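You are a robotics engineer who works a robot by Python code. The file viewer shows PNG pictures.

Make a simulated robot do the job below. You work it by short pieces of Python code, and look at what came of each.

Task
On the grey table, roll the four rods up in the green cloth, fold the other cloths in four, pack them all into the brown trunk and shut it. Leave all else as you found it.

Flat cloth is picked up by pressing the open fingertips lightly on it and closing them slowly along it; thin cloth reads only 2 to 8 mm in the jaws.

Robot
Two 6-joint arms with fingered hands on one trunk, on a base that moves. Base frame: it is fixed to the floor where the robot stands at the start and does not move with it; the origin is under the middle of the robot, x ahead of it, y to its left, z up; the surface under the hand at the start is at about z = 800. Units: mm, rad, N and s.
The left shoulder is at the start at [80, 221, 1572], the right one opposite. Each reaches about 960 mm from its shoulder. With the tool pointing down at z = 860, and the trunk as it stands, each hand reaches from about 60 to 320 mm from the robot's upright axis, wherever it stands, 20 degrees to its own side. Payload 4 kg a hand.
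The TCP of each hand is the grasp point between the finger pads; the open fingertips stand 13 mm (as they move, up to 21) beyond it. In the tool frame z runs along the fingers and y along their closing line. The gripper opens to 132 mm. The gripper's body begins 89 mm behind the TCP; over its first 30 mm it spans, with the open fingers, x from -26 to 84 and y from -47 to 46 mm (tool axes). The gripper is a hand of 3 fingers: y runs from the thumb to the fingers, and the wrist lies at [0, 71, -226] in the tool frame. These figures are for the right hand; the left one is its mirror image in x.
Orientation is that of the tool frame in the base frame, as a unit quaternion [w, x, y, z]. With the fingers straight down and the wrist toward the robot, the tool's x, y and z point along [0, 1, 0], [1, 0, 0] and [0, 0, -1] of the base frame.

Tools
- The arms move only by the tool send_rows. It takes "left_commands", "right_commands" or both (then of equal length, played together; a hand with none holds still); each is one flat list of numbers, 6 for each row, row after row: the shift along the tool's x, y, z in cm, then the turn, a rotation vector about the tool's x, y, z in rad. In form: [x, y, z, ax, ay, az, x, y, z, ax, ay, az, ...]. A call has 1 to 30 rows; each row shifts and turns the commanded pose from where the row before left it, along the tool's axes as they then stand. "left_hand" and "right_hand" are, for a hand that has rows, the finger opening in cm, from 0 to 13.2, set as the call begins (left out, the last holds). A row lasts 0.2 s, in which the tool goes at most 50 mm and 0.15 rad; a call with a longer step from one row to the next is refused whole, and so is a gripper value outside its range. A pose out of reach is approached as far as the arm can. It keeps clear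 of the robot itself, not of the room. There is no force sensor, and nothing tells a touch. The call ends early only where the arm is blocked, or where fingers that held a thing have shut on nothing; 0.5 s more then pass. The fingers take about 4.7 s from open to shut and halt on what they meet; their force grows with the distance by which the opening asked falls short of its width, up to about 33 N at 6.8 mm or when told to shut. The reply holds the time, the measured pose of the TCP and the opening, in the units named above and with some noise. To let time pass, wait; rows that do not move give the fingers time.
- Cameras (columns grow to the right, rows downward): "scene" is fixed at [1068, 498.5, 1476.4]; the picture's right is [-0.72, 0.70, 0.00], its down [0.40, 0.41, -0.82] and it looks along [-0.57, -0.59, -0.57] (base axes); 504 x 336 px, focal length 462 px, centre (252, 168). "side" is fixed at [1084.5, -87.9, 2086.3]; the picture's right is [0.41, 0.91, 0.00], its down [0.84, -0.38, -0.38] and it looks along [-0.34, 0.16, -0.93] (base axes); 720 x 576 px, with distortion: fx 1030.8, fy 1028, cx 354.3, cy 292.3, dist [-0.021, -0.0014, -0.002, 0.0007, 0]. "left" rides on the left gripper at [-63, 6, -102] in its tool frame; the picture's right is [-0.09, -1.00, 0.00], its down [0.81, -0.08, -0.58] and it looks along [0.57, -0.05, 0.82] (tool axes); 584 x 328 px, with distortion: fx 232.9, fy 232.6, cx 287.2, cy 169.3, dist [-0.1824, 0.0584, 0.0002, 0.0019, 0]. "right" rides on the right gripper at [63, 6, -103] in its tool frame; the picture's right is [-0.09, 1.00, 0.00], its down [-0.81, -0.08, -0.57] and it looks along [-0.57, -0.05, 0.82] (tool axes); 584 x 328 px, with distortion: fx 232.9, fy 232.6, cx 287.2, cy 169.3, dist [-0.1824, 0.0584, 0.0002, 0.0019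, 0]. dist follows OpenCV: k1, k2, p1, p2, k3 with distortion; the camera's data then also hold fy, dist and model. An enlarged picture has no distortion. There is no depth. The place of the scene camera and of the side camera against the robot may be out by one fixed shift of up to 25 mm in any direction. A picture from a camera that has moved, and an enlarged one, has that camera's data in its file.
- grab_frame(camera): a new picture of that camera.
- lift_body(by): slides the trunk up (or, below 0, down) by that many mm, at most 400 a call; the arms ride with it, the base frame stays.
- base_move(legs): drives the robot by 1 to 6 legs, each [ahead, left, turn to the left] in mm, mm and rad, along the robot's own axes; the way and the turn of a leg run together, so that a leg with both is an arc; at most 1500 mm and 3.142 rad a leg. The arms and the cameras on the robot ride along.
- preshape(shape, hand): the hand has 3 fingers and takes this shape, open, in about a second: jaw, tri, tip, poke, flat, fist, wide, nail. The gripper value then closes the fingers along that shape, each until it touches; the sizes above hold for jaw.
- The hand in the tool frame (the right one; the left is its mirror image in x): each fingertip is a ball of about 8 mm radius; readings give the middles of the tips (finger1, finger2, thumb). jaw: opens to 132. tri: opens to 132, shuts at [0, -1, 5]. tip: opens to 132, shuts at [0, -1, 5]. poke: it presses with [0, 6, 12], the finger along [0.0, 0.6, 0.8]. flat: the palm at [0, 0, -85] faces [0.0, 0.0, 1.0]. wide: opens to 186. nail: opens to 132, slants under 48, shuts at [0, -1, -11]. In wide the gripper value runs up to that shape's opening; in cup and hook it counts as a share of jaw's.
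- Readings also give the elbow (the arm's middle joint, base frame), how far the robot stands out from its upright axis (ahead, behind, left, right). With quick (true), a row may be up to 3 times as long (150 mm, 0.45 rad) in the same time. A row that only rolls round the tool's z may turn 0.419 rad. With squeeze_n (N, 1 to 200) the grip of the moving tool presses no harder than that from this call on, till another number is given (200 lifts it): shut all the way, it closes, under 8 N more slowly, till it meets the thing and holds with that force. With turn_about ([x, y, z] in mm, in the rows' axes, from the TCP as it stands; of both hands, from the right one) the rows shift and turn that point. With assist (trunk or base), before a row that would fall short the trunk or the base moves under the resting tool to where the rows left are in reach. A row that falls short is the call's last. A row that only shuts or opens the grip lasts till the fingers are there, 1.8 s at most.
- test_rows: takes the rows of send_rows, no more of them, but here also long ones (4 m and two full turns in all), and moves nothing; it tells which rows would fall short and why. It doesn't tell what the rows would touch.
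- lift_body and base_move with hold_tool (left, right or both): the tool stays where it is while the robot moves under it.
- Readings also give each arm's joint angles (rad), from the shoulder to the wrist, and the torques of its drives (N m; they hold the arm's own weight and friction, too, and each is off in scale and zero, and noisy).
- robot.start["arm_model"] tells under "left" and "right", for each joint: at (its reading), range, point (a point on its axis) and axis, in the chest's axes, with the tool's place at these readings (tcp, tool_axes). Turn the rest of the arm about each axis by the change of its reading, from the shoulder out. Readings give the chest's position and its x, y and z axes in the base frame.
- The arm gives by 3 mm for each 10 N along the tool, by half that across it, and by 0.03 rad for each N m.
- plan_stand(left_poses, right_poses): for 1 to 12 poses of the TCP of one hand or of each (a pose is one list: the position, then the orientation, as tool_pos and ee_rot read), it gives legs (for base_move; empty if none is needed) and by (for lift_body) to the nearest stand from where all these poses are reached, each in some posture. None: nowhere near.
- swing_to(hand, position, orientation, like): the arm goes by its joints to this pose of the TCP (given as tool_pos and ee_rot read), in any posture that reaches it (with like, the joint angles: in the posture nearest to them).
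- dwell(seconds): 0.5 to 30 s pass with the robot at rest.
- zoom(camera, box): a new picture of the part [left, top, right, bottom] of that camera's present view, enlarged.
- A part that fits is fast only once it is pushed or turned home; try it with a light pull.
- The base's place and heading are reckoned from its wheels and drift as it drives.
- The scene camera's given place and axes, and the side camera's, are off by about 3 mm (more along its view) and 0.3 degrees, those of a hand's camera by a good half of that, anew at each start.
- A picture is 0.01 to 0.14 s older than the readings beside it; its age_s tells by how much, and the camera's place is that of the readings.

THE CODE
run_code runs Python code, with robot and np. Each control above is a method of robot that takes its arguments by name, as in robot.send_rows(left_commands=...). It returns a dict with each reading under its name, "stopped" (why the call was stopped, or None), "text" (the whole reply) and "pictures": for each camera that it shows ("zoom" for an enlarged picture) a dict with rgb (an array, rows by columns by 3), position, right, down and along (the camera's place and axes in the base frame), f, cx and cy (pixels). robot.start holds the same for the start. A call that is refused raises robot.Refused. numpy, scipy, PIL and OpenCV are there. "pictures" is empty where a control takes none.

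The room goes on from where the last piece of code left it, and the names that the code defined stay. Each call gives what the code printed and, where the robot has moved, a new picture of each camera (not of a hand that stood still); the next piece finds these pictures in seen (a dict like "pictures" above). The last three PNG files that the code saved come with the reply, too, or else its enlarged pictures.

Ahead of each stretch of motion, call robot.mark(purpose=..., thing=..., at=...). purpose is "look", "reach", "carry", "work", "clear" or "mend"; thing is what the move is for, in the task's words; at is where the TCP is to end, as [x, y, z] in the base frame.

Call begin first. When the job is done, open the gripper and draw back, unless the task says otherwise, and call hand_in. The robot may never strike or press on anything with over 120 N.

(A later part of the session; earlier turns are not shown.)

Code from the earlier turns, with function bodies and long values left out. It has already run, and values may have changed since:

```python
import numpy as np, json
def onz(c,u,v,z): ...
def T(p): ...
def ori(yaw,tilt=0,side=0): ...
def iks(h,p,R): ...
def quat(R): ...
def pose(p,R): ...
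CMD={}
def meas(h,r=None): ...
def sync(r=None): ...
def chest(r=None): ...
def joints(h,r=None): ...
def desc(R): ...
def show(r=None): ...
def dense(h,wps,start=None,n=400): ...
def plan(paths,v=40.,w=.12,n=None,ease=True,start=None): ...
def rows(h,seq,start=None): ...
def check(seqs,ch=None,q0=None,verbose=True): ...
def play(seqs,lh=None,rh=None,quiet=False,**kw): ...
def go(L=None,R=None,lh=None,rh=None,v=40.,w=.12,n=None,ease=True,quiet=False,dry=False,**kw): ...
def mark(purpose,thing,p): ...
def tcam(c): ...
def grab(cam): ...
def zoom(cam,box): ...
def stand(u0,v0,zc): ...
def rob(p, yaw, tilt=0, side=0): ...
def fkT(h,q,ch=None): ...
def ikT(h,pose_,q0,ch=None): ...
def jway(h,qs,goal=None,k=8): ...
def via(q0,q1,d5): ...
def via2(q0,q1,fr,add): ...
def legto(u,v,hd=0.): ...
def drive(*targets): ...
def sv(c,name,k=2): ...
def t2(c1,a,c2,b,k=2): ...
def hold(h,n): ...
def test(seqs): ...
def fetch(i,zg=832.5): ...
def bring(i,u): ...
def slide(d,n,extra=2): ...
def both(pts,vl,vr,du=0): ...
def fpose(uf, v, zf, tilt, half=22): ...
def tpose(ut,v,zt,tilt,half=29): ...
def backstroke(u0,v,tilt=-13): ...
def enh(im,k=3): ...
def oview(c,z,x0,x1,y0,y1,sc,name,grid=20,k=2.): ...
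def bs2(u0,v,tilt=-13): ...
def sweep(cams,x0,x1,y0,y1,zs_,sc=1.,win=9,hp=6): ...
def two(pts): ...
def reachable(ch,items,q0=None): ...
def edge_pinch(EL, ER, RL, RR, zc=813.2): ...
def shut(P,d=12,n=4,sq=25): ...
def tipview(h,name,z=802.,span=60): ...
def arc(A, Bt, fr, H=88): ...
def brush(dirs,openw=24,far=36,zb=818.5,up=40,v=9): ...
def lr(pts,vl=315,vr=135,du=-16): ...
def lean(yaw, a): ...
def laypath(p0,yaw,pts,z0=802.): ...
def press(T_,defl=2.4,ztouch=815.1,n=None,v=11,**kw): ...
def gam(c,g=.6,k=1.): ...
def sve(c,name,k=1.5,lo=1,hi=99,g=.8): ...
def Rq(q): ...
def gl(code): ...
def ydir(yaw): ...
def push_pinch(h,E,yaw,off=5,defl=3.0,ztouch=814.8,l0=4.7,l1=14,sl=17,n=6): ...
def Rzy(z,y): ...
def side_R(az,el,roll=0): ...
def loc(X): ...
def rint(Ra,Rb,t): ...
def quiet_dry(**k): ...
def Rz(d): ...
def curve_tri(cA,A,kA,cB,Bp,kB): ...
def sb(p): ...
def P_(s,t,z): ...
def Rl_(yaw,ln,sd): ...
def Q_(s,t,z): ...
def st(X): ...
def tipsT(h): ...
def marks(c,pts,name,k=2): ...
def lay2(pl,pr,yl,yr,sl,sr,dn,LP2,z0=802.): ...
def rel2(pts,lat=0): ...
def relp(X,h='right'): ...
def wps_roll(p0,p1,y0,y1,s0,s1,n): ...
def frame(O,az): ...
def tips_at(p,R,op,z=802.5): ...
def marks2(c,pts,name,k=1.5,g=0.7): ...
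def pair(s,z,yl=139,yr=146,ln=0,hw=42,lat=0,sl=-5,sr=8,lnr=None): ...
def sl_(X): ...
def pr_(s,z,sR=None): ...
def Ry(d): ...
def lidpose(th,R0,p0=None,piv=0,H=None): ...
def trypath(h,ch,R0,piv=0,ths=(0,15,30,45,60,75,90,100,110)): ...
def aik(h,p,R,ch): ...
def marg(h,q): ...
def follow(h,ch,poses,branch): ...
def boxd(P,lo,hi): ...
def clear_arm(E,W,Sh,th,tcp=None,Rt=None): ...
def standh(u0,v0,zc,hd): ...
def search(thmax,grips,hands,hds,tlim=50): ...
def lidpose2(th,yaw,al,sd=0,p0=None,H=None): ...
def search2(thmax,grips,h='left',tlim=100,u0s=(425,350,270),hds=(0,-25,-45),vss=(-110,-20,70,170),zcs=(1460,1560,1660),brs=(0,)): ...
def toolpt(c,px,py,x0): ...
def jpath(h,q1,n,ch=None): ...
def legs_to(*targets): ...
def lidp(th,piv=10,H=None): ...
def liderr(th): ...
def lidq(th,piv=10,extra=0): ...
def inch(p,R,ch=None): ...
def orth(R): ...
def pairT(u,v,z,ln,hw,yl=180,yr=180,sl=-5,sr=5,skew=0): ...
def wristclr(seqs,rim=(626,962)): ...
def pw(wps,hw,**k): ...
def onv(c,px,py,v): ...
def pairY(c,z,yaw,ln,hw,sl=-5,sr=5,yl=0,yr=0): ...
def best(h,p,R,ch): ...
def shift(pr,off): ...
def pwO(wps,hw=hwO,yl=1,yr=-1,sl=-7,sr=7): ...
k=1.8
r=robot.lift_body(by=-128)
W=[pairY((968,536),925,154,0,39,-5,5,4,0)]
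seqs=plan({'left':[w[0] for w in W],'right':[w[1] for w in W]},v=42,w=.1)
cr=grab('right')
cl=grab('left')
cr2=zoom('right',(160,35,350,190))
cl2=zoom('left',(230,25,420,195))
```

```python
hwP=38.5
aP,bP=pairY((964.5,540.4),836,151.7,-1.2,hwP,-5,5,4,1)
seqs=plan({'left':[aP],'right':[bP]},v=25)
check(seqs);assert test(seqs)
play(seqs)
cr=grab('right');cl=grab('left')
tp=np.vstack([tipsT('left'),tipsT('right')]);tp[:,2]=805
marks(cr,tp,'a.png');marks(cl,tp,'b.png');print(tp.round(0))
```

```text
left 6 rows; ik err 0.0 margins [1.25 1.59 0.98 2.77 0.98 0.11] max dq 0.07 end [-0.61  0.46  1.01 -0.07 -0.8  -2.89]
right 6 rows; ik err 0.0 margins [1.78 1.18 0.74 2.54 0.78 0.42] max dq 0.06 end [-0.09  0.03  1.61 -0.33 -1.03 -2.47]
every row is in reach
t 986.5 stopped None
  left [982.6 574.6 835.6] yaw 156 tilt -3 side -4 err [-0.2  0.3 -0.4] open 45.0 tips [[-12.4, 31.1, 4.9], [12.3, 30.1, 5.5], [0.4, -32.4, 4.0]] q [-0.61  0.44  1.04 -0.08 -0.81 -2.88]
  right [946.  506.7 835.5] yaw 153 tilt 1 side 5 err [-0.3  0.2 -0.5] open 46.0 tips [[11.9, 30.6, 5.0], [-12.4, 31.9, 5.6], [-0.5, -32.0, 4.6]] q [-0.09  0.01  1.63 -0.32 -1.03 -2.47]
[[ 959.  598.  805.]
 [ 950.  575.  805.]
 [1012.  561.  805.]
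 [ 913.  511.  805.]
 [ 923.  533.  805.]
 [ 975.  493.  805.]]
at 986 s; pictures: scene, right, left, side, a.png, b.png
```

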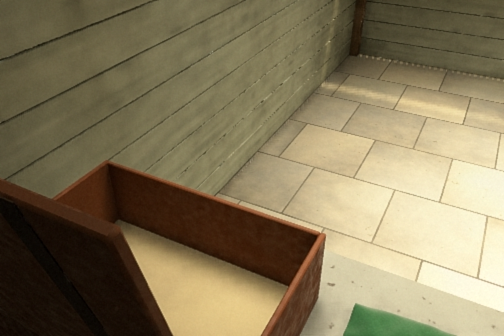

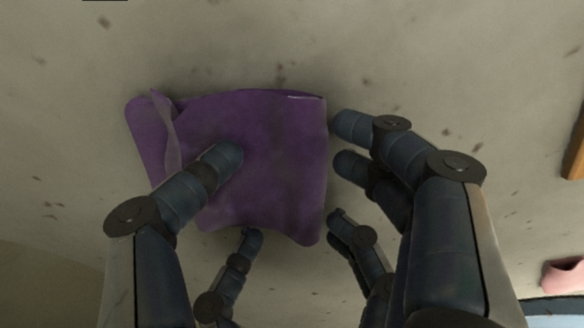

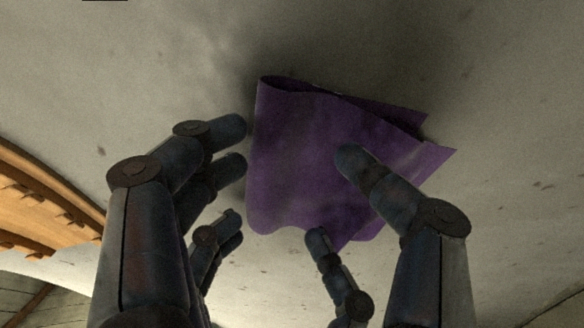

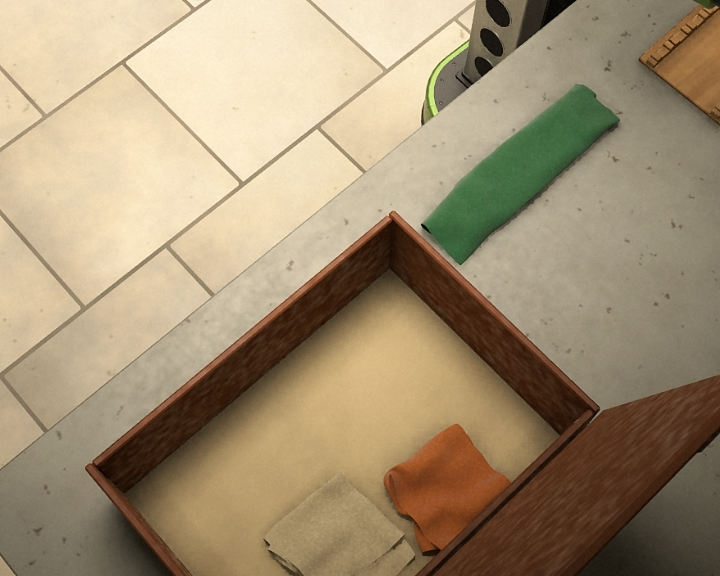

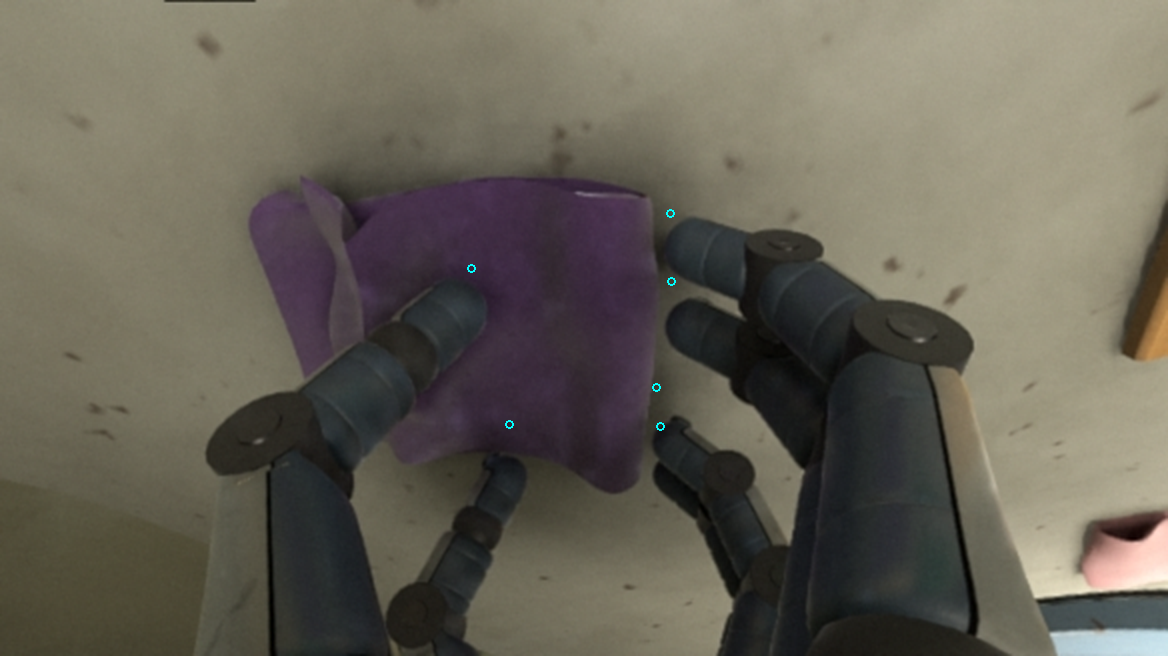

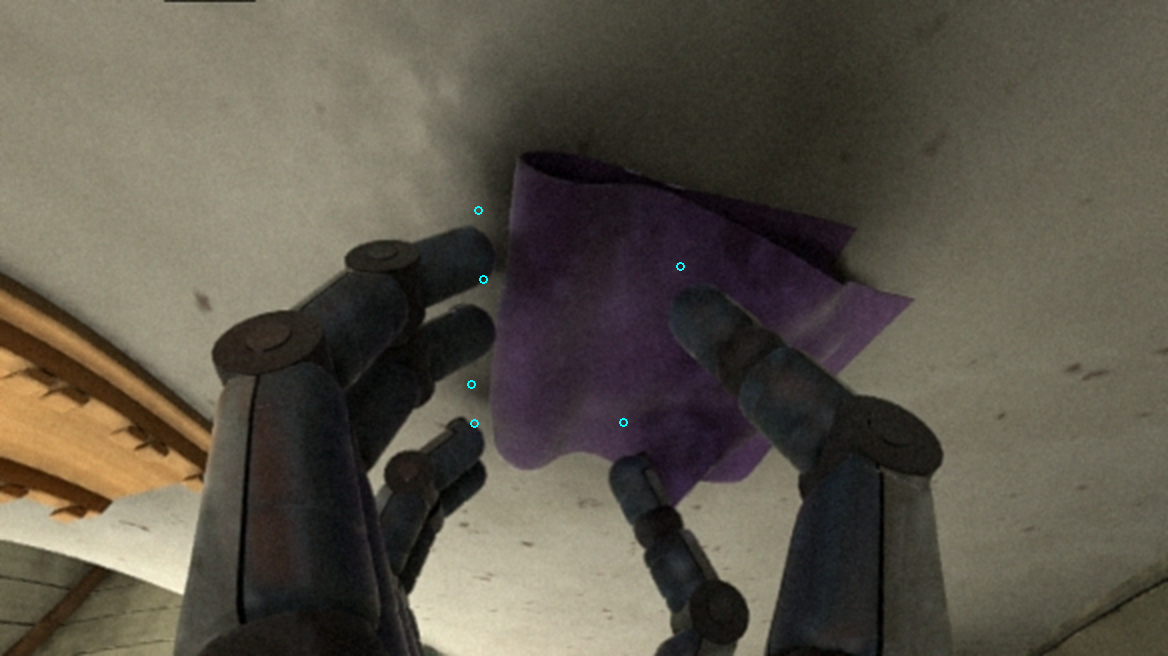

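```python
aP,bP=pairY((961.6,541.9),836,151.7,-1.2,hwP,-5,5,4,1)
press({'left':(aP[0][0],aP[0][1],aP[1]),'right':(bP[0][0],bP[0][1],bP[1])},defl=1.8,ztouch=816.2)
cr=grab('right');cl=grab('left');sve(cr,'a.png',1.8);sve(cl,'b.png',1.8)
```

```text
left free [-0.2  0.3 -0.4] cmd z 814.8 meas [980.9 574.9 816.6] give 2.2
right free [-0.3  0.2 -0.5] cmd z 814.9 meas [944.3 508.5 816.4] give 2.0
at 988 s; pictures: scene, right, left, side, a.png, b.png
```

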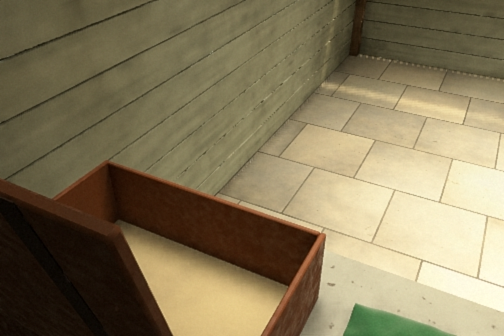

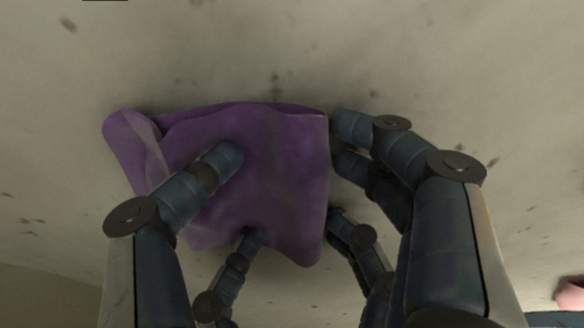

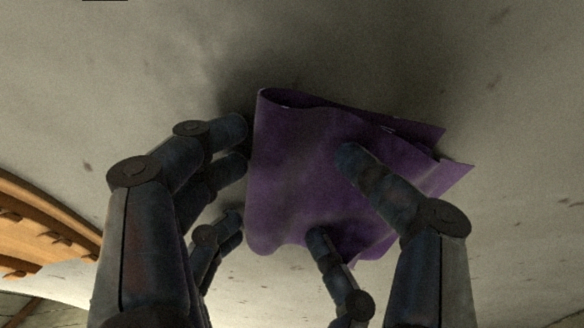

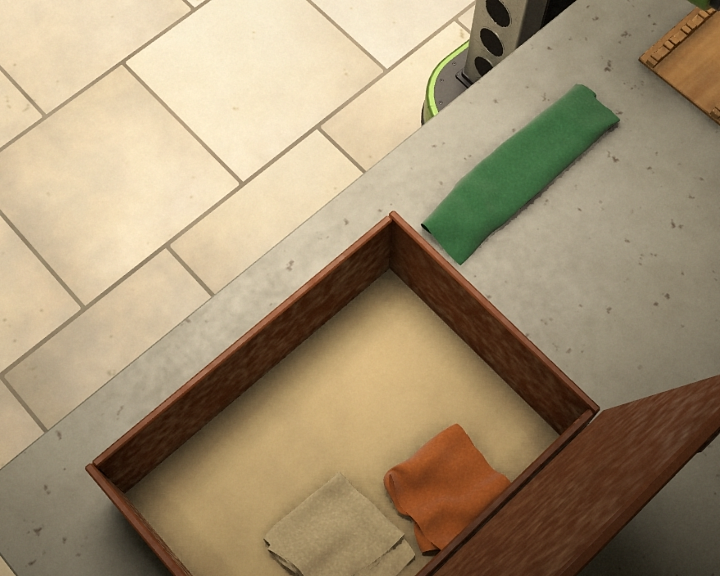

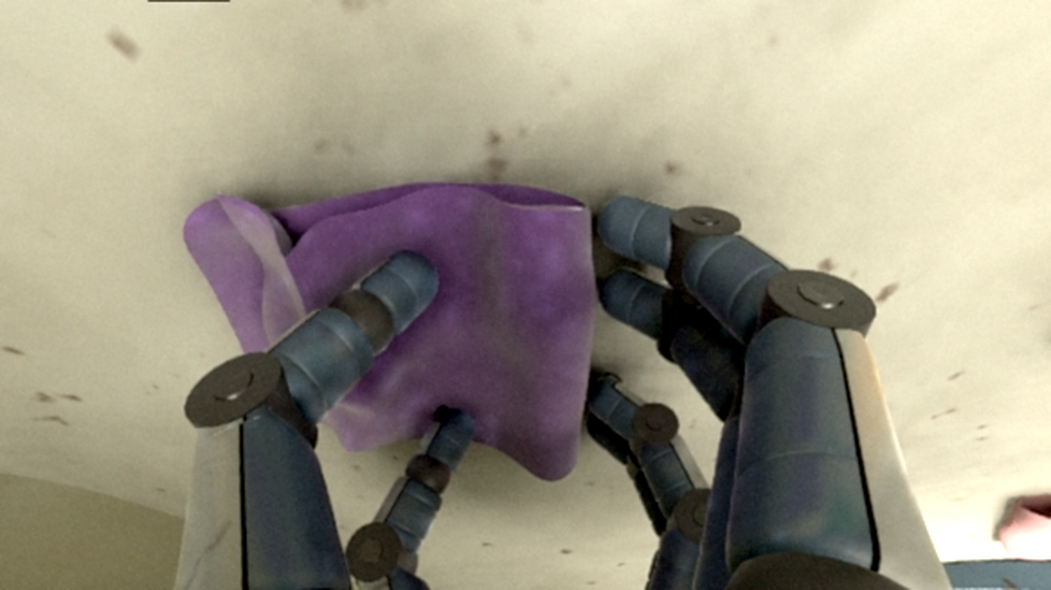

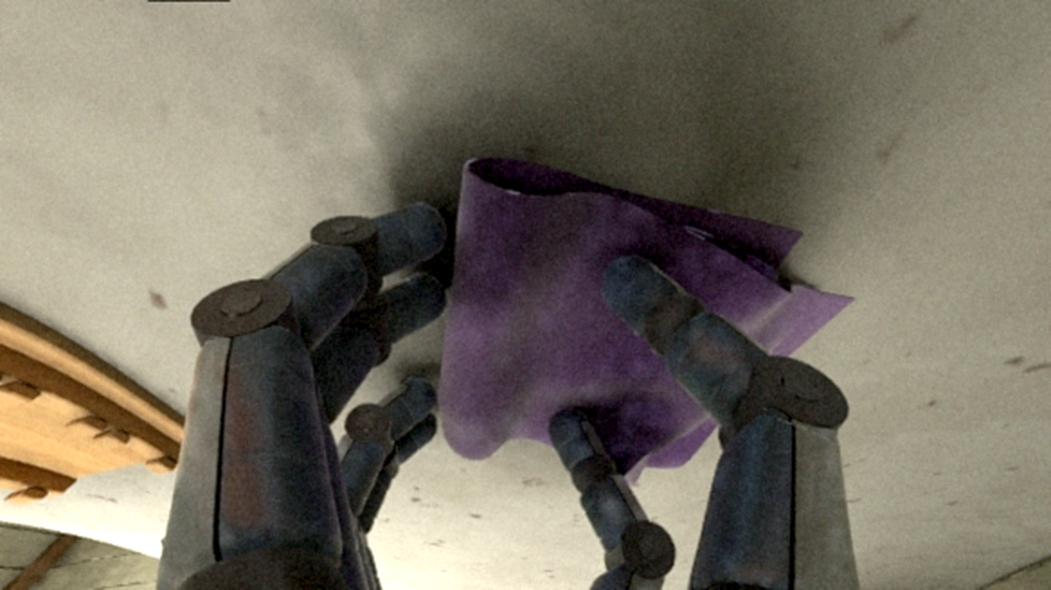

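```python
d={h:-22*np.r_[CMD[h][1][:2,1]/np.linalg.norm(CMD[h][1][:2,1]),0] for h in CMD}
play(slide(d,8,2),lh=0,rh=0,squeeze_n=25)
cr=grab('right');cl=grab('left');sve(cr,'a.png',1.8,g=.6);sve(cl,'b.png',1.8,g=.6)
```

```text
t 990.1 stopped None
  left [999.6 565.6 817.3] yaw 156 tilt -3 side -4 err [-0.5 -0.8  2.5] open 0.0 tips [[-11.4, 7.0, 4.9], [11.5, 7.6, 5.9], [-0.2, -10.3, 3.9]] q [-0.61  0.54  0.83 -0.08 -0.69 -2.88]
  right [963.5 500.4 818.3] yaw 153 tilt 2 side 5 err [0.3 2.6 3.4] open 0.0 tips [[11.6, 8.0, 5.9], [-11.9, 5.2, 5.2], [0.0, -10.9, 4.4]] q [-0.06  0.06  1.52 -0.32 -0.97 -2.47]
at 990 s; pictures: scene, right, left, side, a.png, b.png
```

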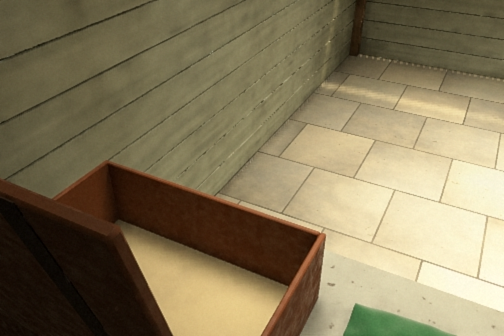

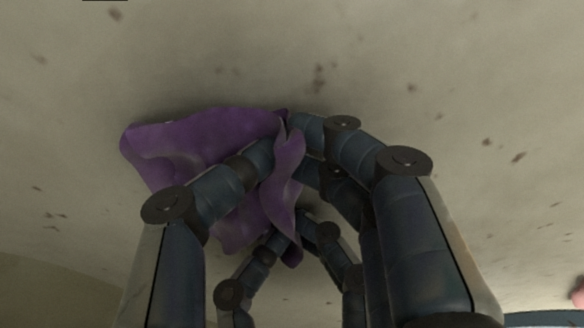

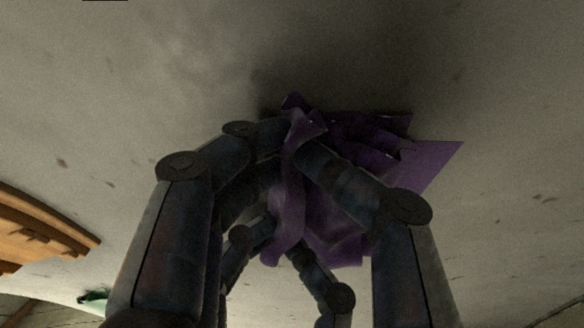

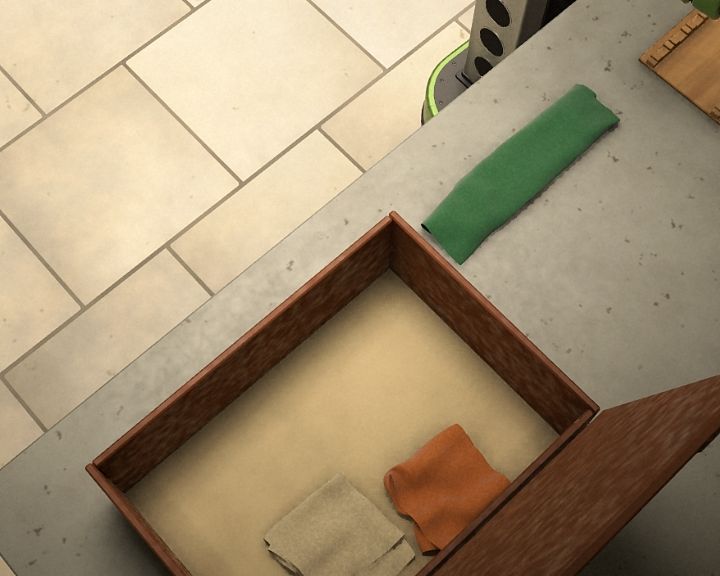

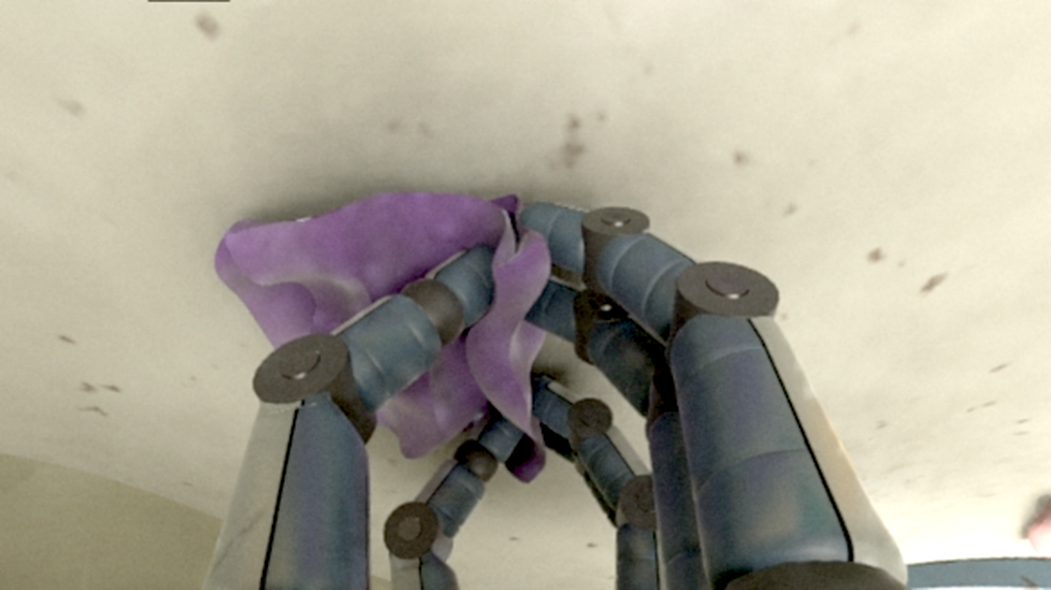

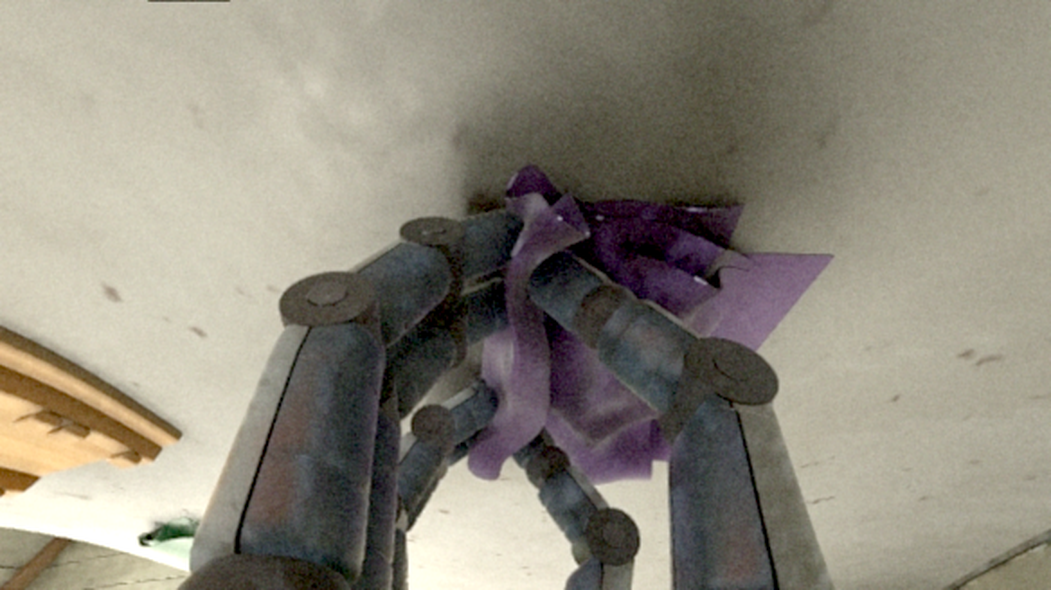

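```python
mark('carry','purple cloth',(830,-300,850))
cP2=(CMD['left'][0]+CMD['right'][0])[:2]/2;nP=np.array([0.88,-0.474]);print(cP2)
W=[pairY(cP2+6*nP,850,152,2,hwP,-5,5,4,1),pairY(cP2+10*nP,930,154,8,hwP,-5,5,4,1)]
seqs=plan({'left':[w[0] for w in W],'right':[w[1] for w in W]},v=12)
check(seqs)
if test(seqs):
    play(seqs)
    cr=zoom('right',(180,10,400,280));cl=zoom('left',(180,10,400,280));sve(cr,'a.png',2.2,g=.6);sve(cl,'b.png',2.2,g=.6)
```

```text
[981.64015175 532.09016807]
left 12 rows; ik err 0.0 margins [1.25 1.58 0.76 2.72 1.1  0.12] max dq 0.06 end [-0.62  0.42  1.31 -0.15 -0.9  -2.83]
right 12 rows; ik err 0.0 margins [1.78 1.18 0.72 2.51 0.9  0.44] max dq 0.04 end [-0.08  0.03  1.84 -0.36 -1.11 -2.56]
every row is in reach
t 993.9 stopped None
  left [1006.2  561.7  929.9] yaw 158 tilt 5 side -8 err [-1.1 -0.2 -0.1] open 0.0 tips [[-11.5, 6.1, 5.5], [11.5, 7.6, 5.9], [-0.2, -9.0, 2.6]] q [-0.63  0.41  1.34 -0.15 -0.92 -2.83]
  right [973.  493.9 929.8] yaw 154 tilt 9 side 1 err [-0.5  1.1 -0.2] open 0.0 tips [[11.6, 8.0, 5.9], [-11.9, 5.2, 5.2], [0.0, -10.9, 4.4]] q [-0.09  0.02  1.86 -0.36 -1.12 -2.56]
at 995 s; pictures: scene, right, left, side, a.png, b.png
```

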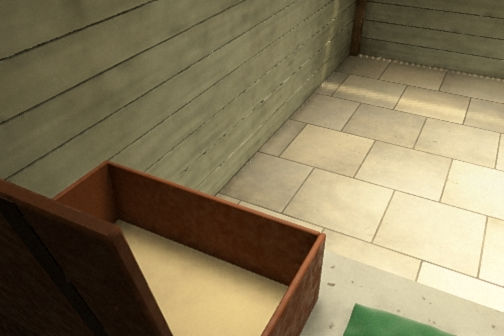

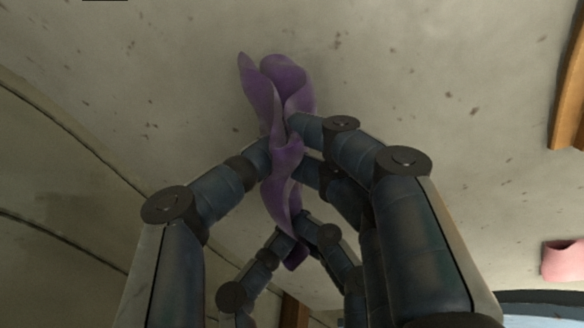

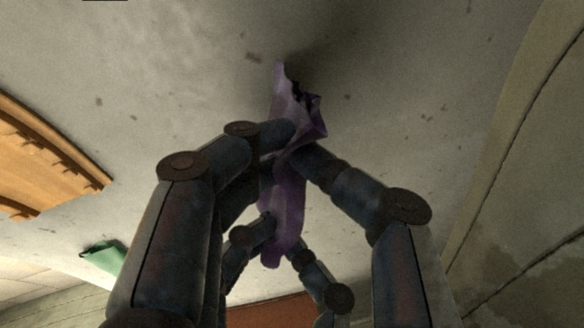

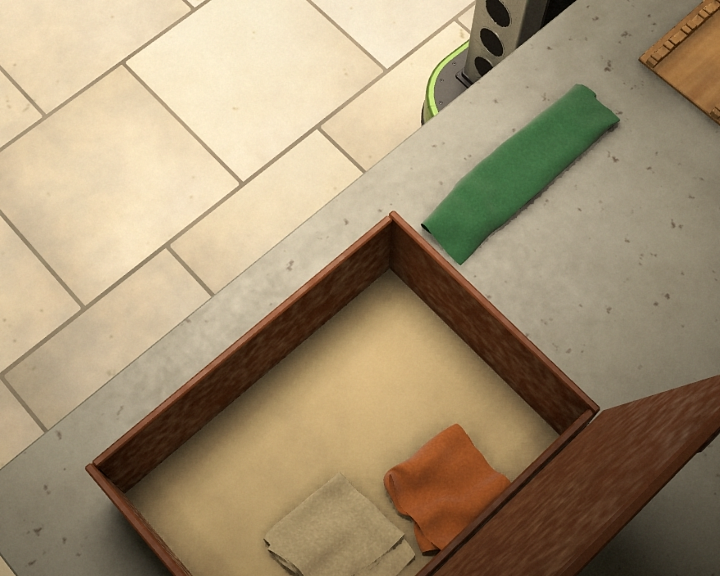

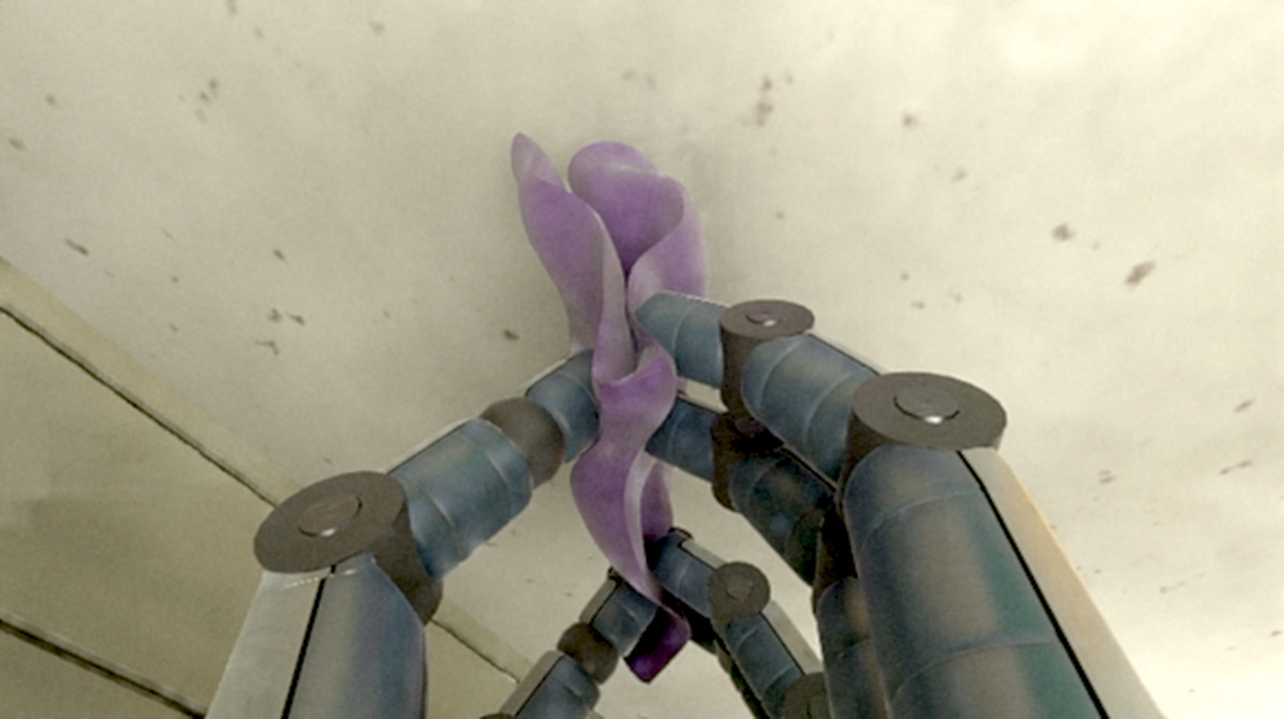

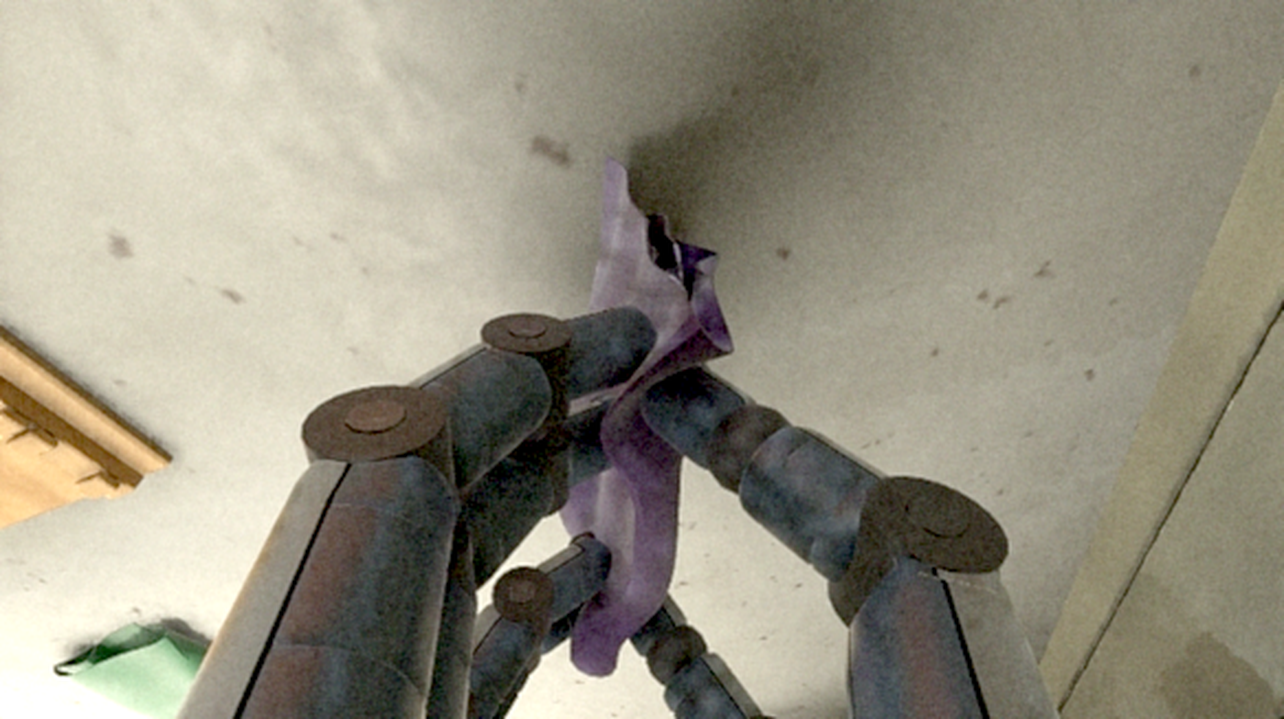

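```python
W=[pairY((950,570),985,164,14,hwP,-5,5,3,0),pairY((900,610),1002,173,19,hwP,-5,5,2,-1),pairY((858,636),1006,180,22,hwP,-5,5,1,-1)]
seqs=plan({'left':[w[0] for w in W],'right':[w[1] for w in W]},v=28,w=.07)
check(seqs)
assert test(seqs)
play(seqs,quiet=True)
r=robot.lift_body(by=128);sync(r)
r=robot.base_move(legs=legs_to((412,-218,0)));sync(r);print(r['stopped'],r['robot x, y, heading']);show(r);print(chest()[0].round(0))
cr=grab('right');cl=grab('left')
oview(cr,815,600,980,-480,20,2,'a.png');oview(cl,815,600,980,-480,20,2,'b.png')
```

```text
left 10 rows; ik err 0.0 margins [1.04 1.05 0.44 2.13 0.8  0.19] max dq 0.13 end [-0.83 -0.1   2.12 -0.73 -1.2  -2.29]
right 10 rows; ik err 0.0 margins [1.45 0.81 0.24 2.47 0.87 0.35] max dq 0.08 end [-0.41 -0.34  2.33 -0.39 -0.97 -2.64]
every row is in reach
None [467.5, -95.4, 0.314]
t 1009.1 stopped None
  left [ 858.9 -265.8 1134. ] yaw -178 tilt 22 side -4 err [0. 0. 0.] open 0.0 tips [[-11.5, 6.1, 5.5], [11.5, 7.6, 5.9], [-0.2, -9.0, 2.6]] q [-0.83 -0.11  2.13 -0.74 -1.2  -2.29]
  right [ 858.2 -342.6 1133.8] yaw 178 tilt 22 side 4 err [0. 0. 0.] open 0.0 tips [[12.6, 7.2, 5.5], [-11.9, 5.2, 5.2], [0.0, -10.9, 4.4]] q [-0.43 -0.35  2.34 -0.42 -0.98 -2.62]
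[ 414. -236. 1578.]
at 1009 s; pictures: scene, right, left, side, a.png, b.png
```

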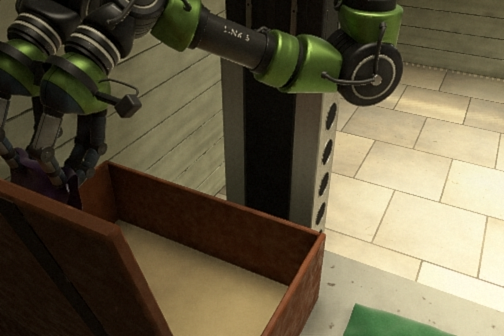

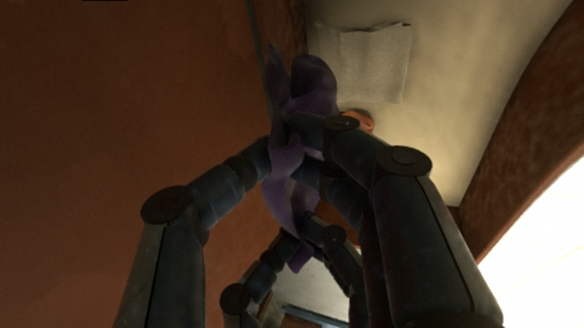

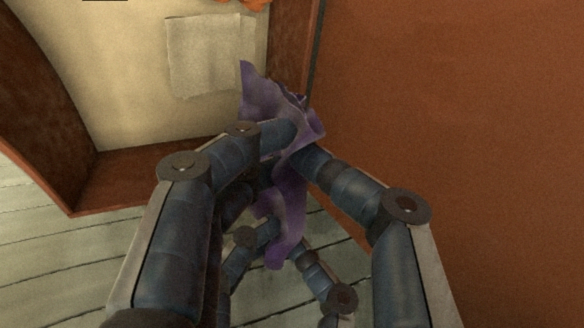

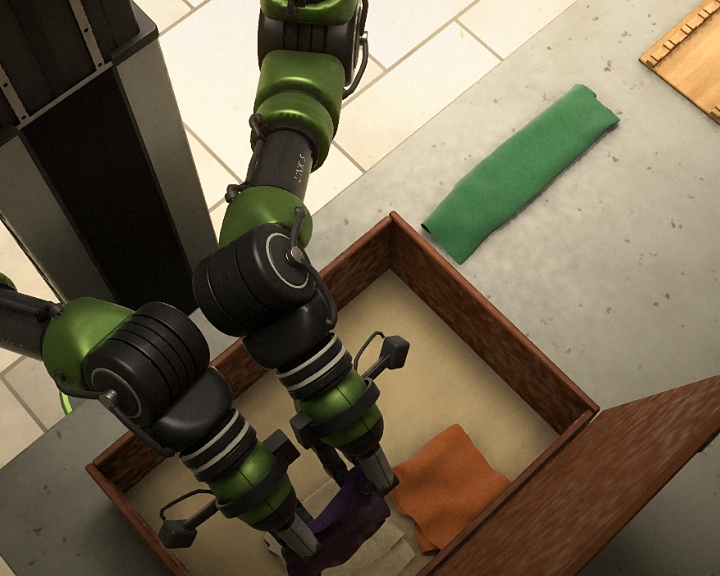

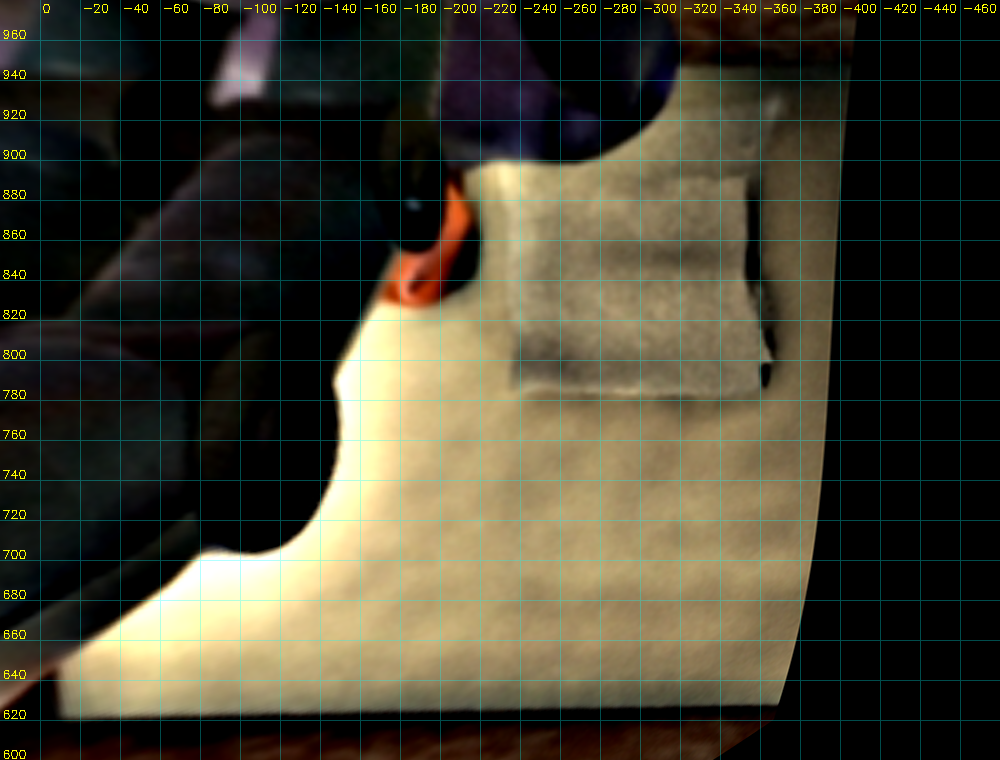

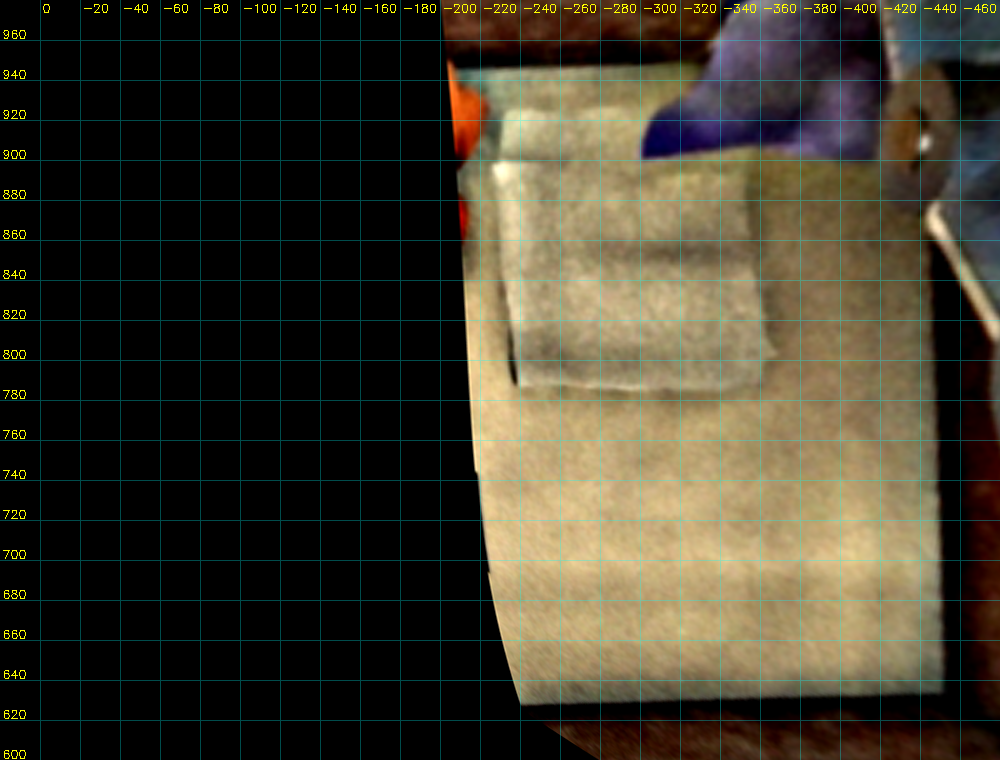

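```python
cd=zoom('side',(260,446,420,576));sve(cd,'a.png',1.5,g=.45)
cr2=zoom('right',(230,25,380,150));sve(cr2,'b.png',2,g=.45)
cl2=zoom('left',(220,45,350,160));sve(cl2,'c.png',2,g=.5)
```

```text
at 1009 s; pictures: a.png, b.png, c.png
```

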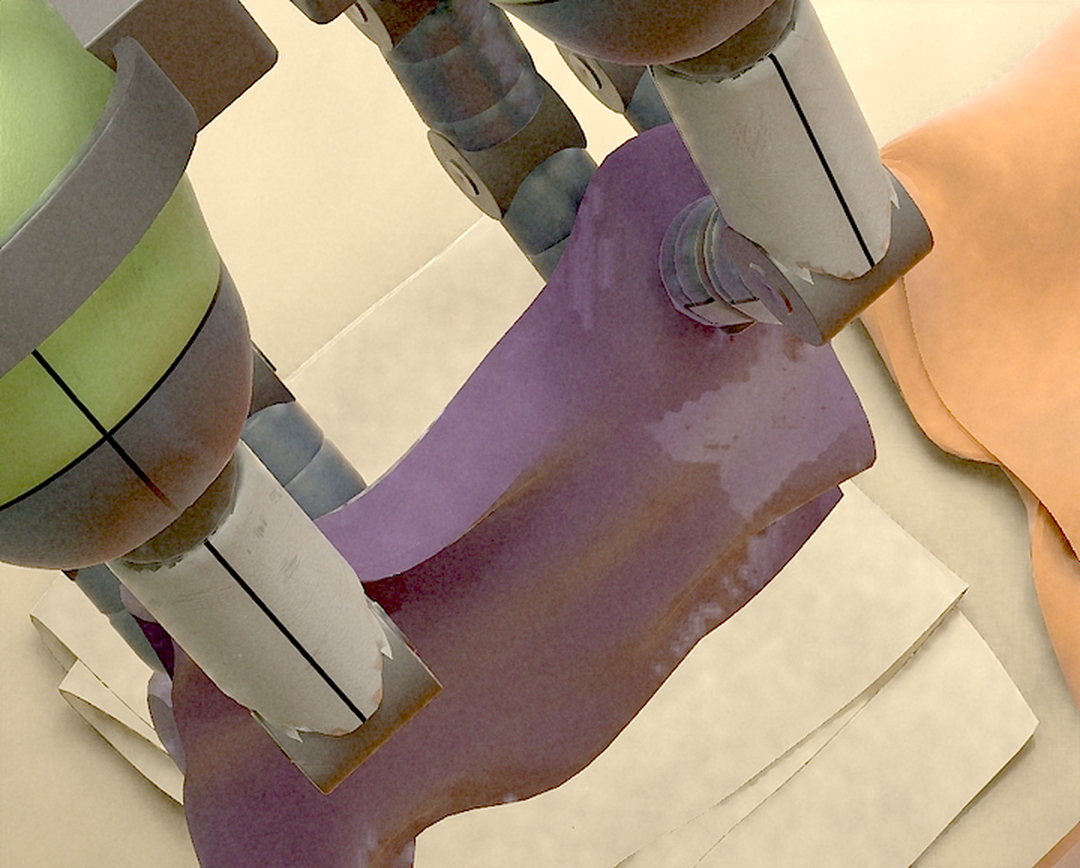

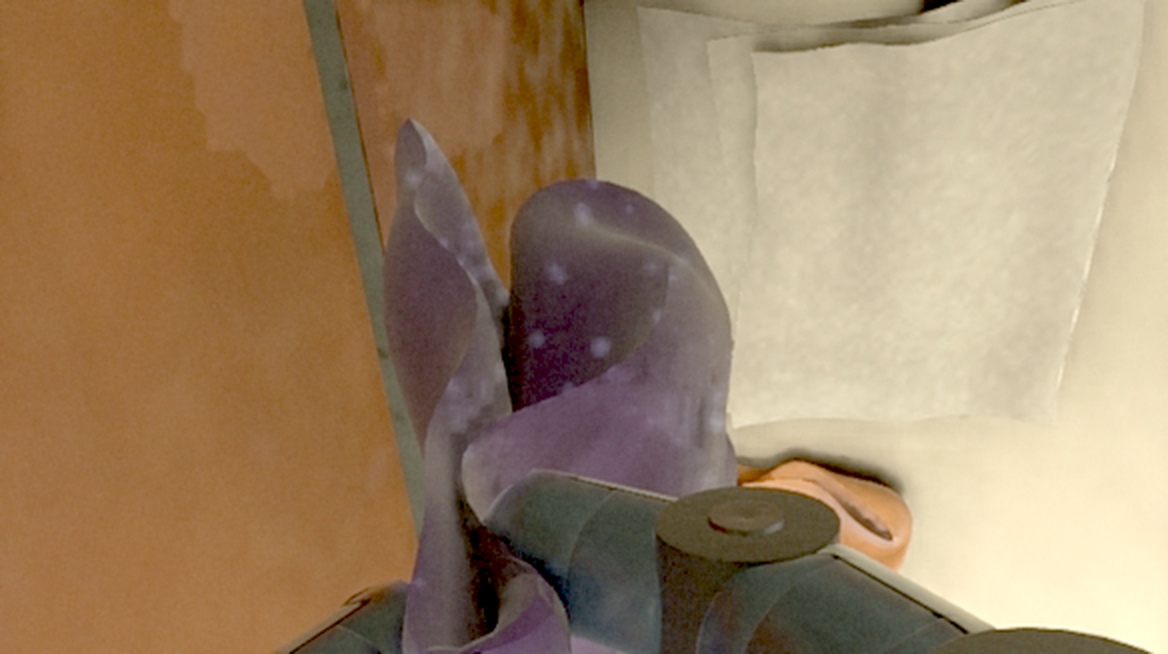

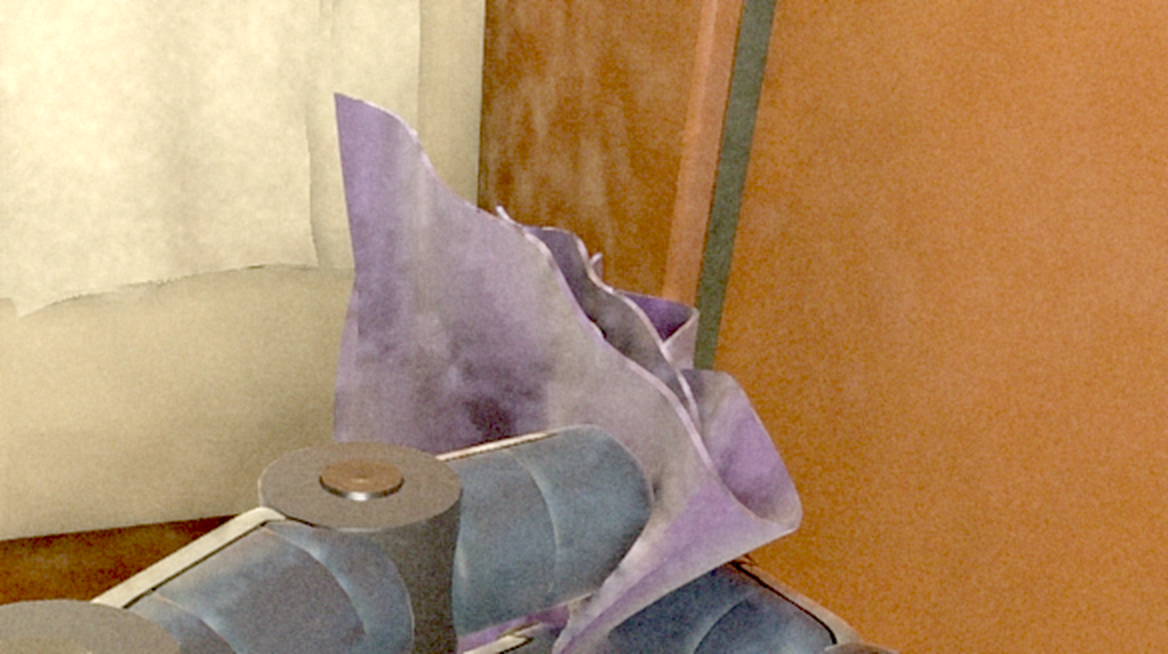

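```python
def pwP(wps): return pwO(wps,hwP,1,-1,-5,5)
seqs=plan(pwP([(864,-302,1040,34),(874,-301,965,45),(878,-301,940,48)]),v=18,w=.045)
check(seqs);wristclr(seqs,(624,962))
assert test(seqs)
play(seqs)
cd=zoom('side',(270,466,450,576));sve(cd,'a.png',1.5,g=.5)
cr2=zoom('right',(220,20,400,150));sve(cr2,'b.png',1.8,g=.5)
cl2=zoom('left',(190,30,370,160));sve(cl2,'c.png',1.8,g=.5)
```

```text
left 13 rows; ik err 0.0 margins [0.93 0.94 0.46 1.05 0.83 0.73] max dq 0.13 end [-0.94 -0.12  1.3  -1.81 -0.96 -1.04]
right 13 rows; ik err 0.0 margins [1.33 0.71 0.26 0.72 1.06 0.4 ] max dq 0.24 end [-0.54 -0.35  1.5  -2.15 -0.64 -0.8 ]
left wrist-rim min 85
right wrist-rim min 85
every row is in reach
t 1013.2 stopped None
  left [ 878.2 -262.4  939.8] yaw -176 tilt 48 side -4 err [ 0.2  0.1 -0.2] open 0.0 tips [[-11.5, 6.1, 5.5], [11.5, 7.6, 5.9], [0.1, -6.9, 2.5]] q [-0.95 -0.13  1.31 -1.82 -0.97 -1.04]
  right [ 878.4 -338.8  940.5] yaw 176 tilt 48 side 4 err [0.4 0.7 0.5] open 0.0 tips [[12.6, 7.2, 5.5], [-11.9, 5.2, 5.2], [0.7, -9.6, 2.5]] q [-0.55 -0.36  1.5  -2.16 -0.65 -0.78]
at 1013 s; pictures: scene, right, left, side, a.png, b.png, c.png
```

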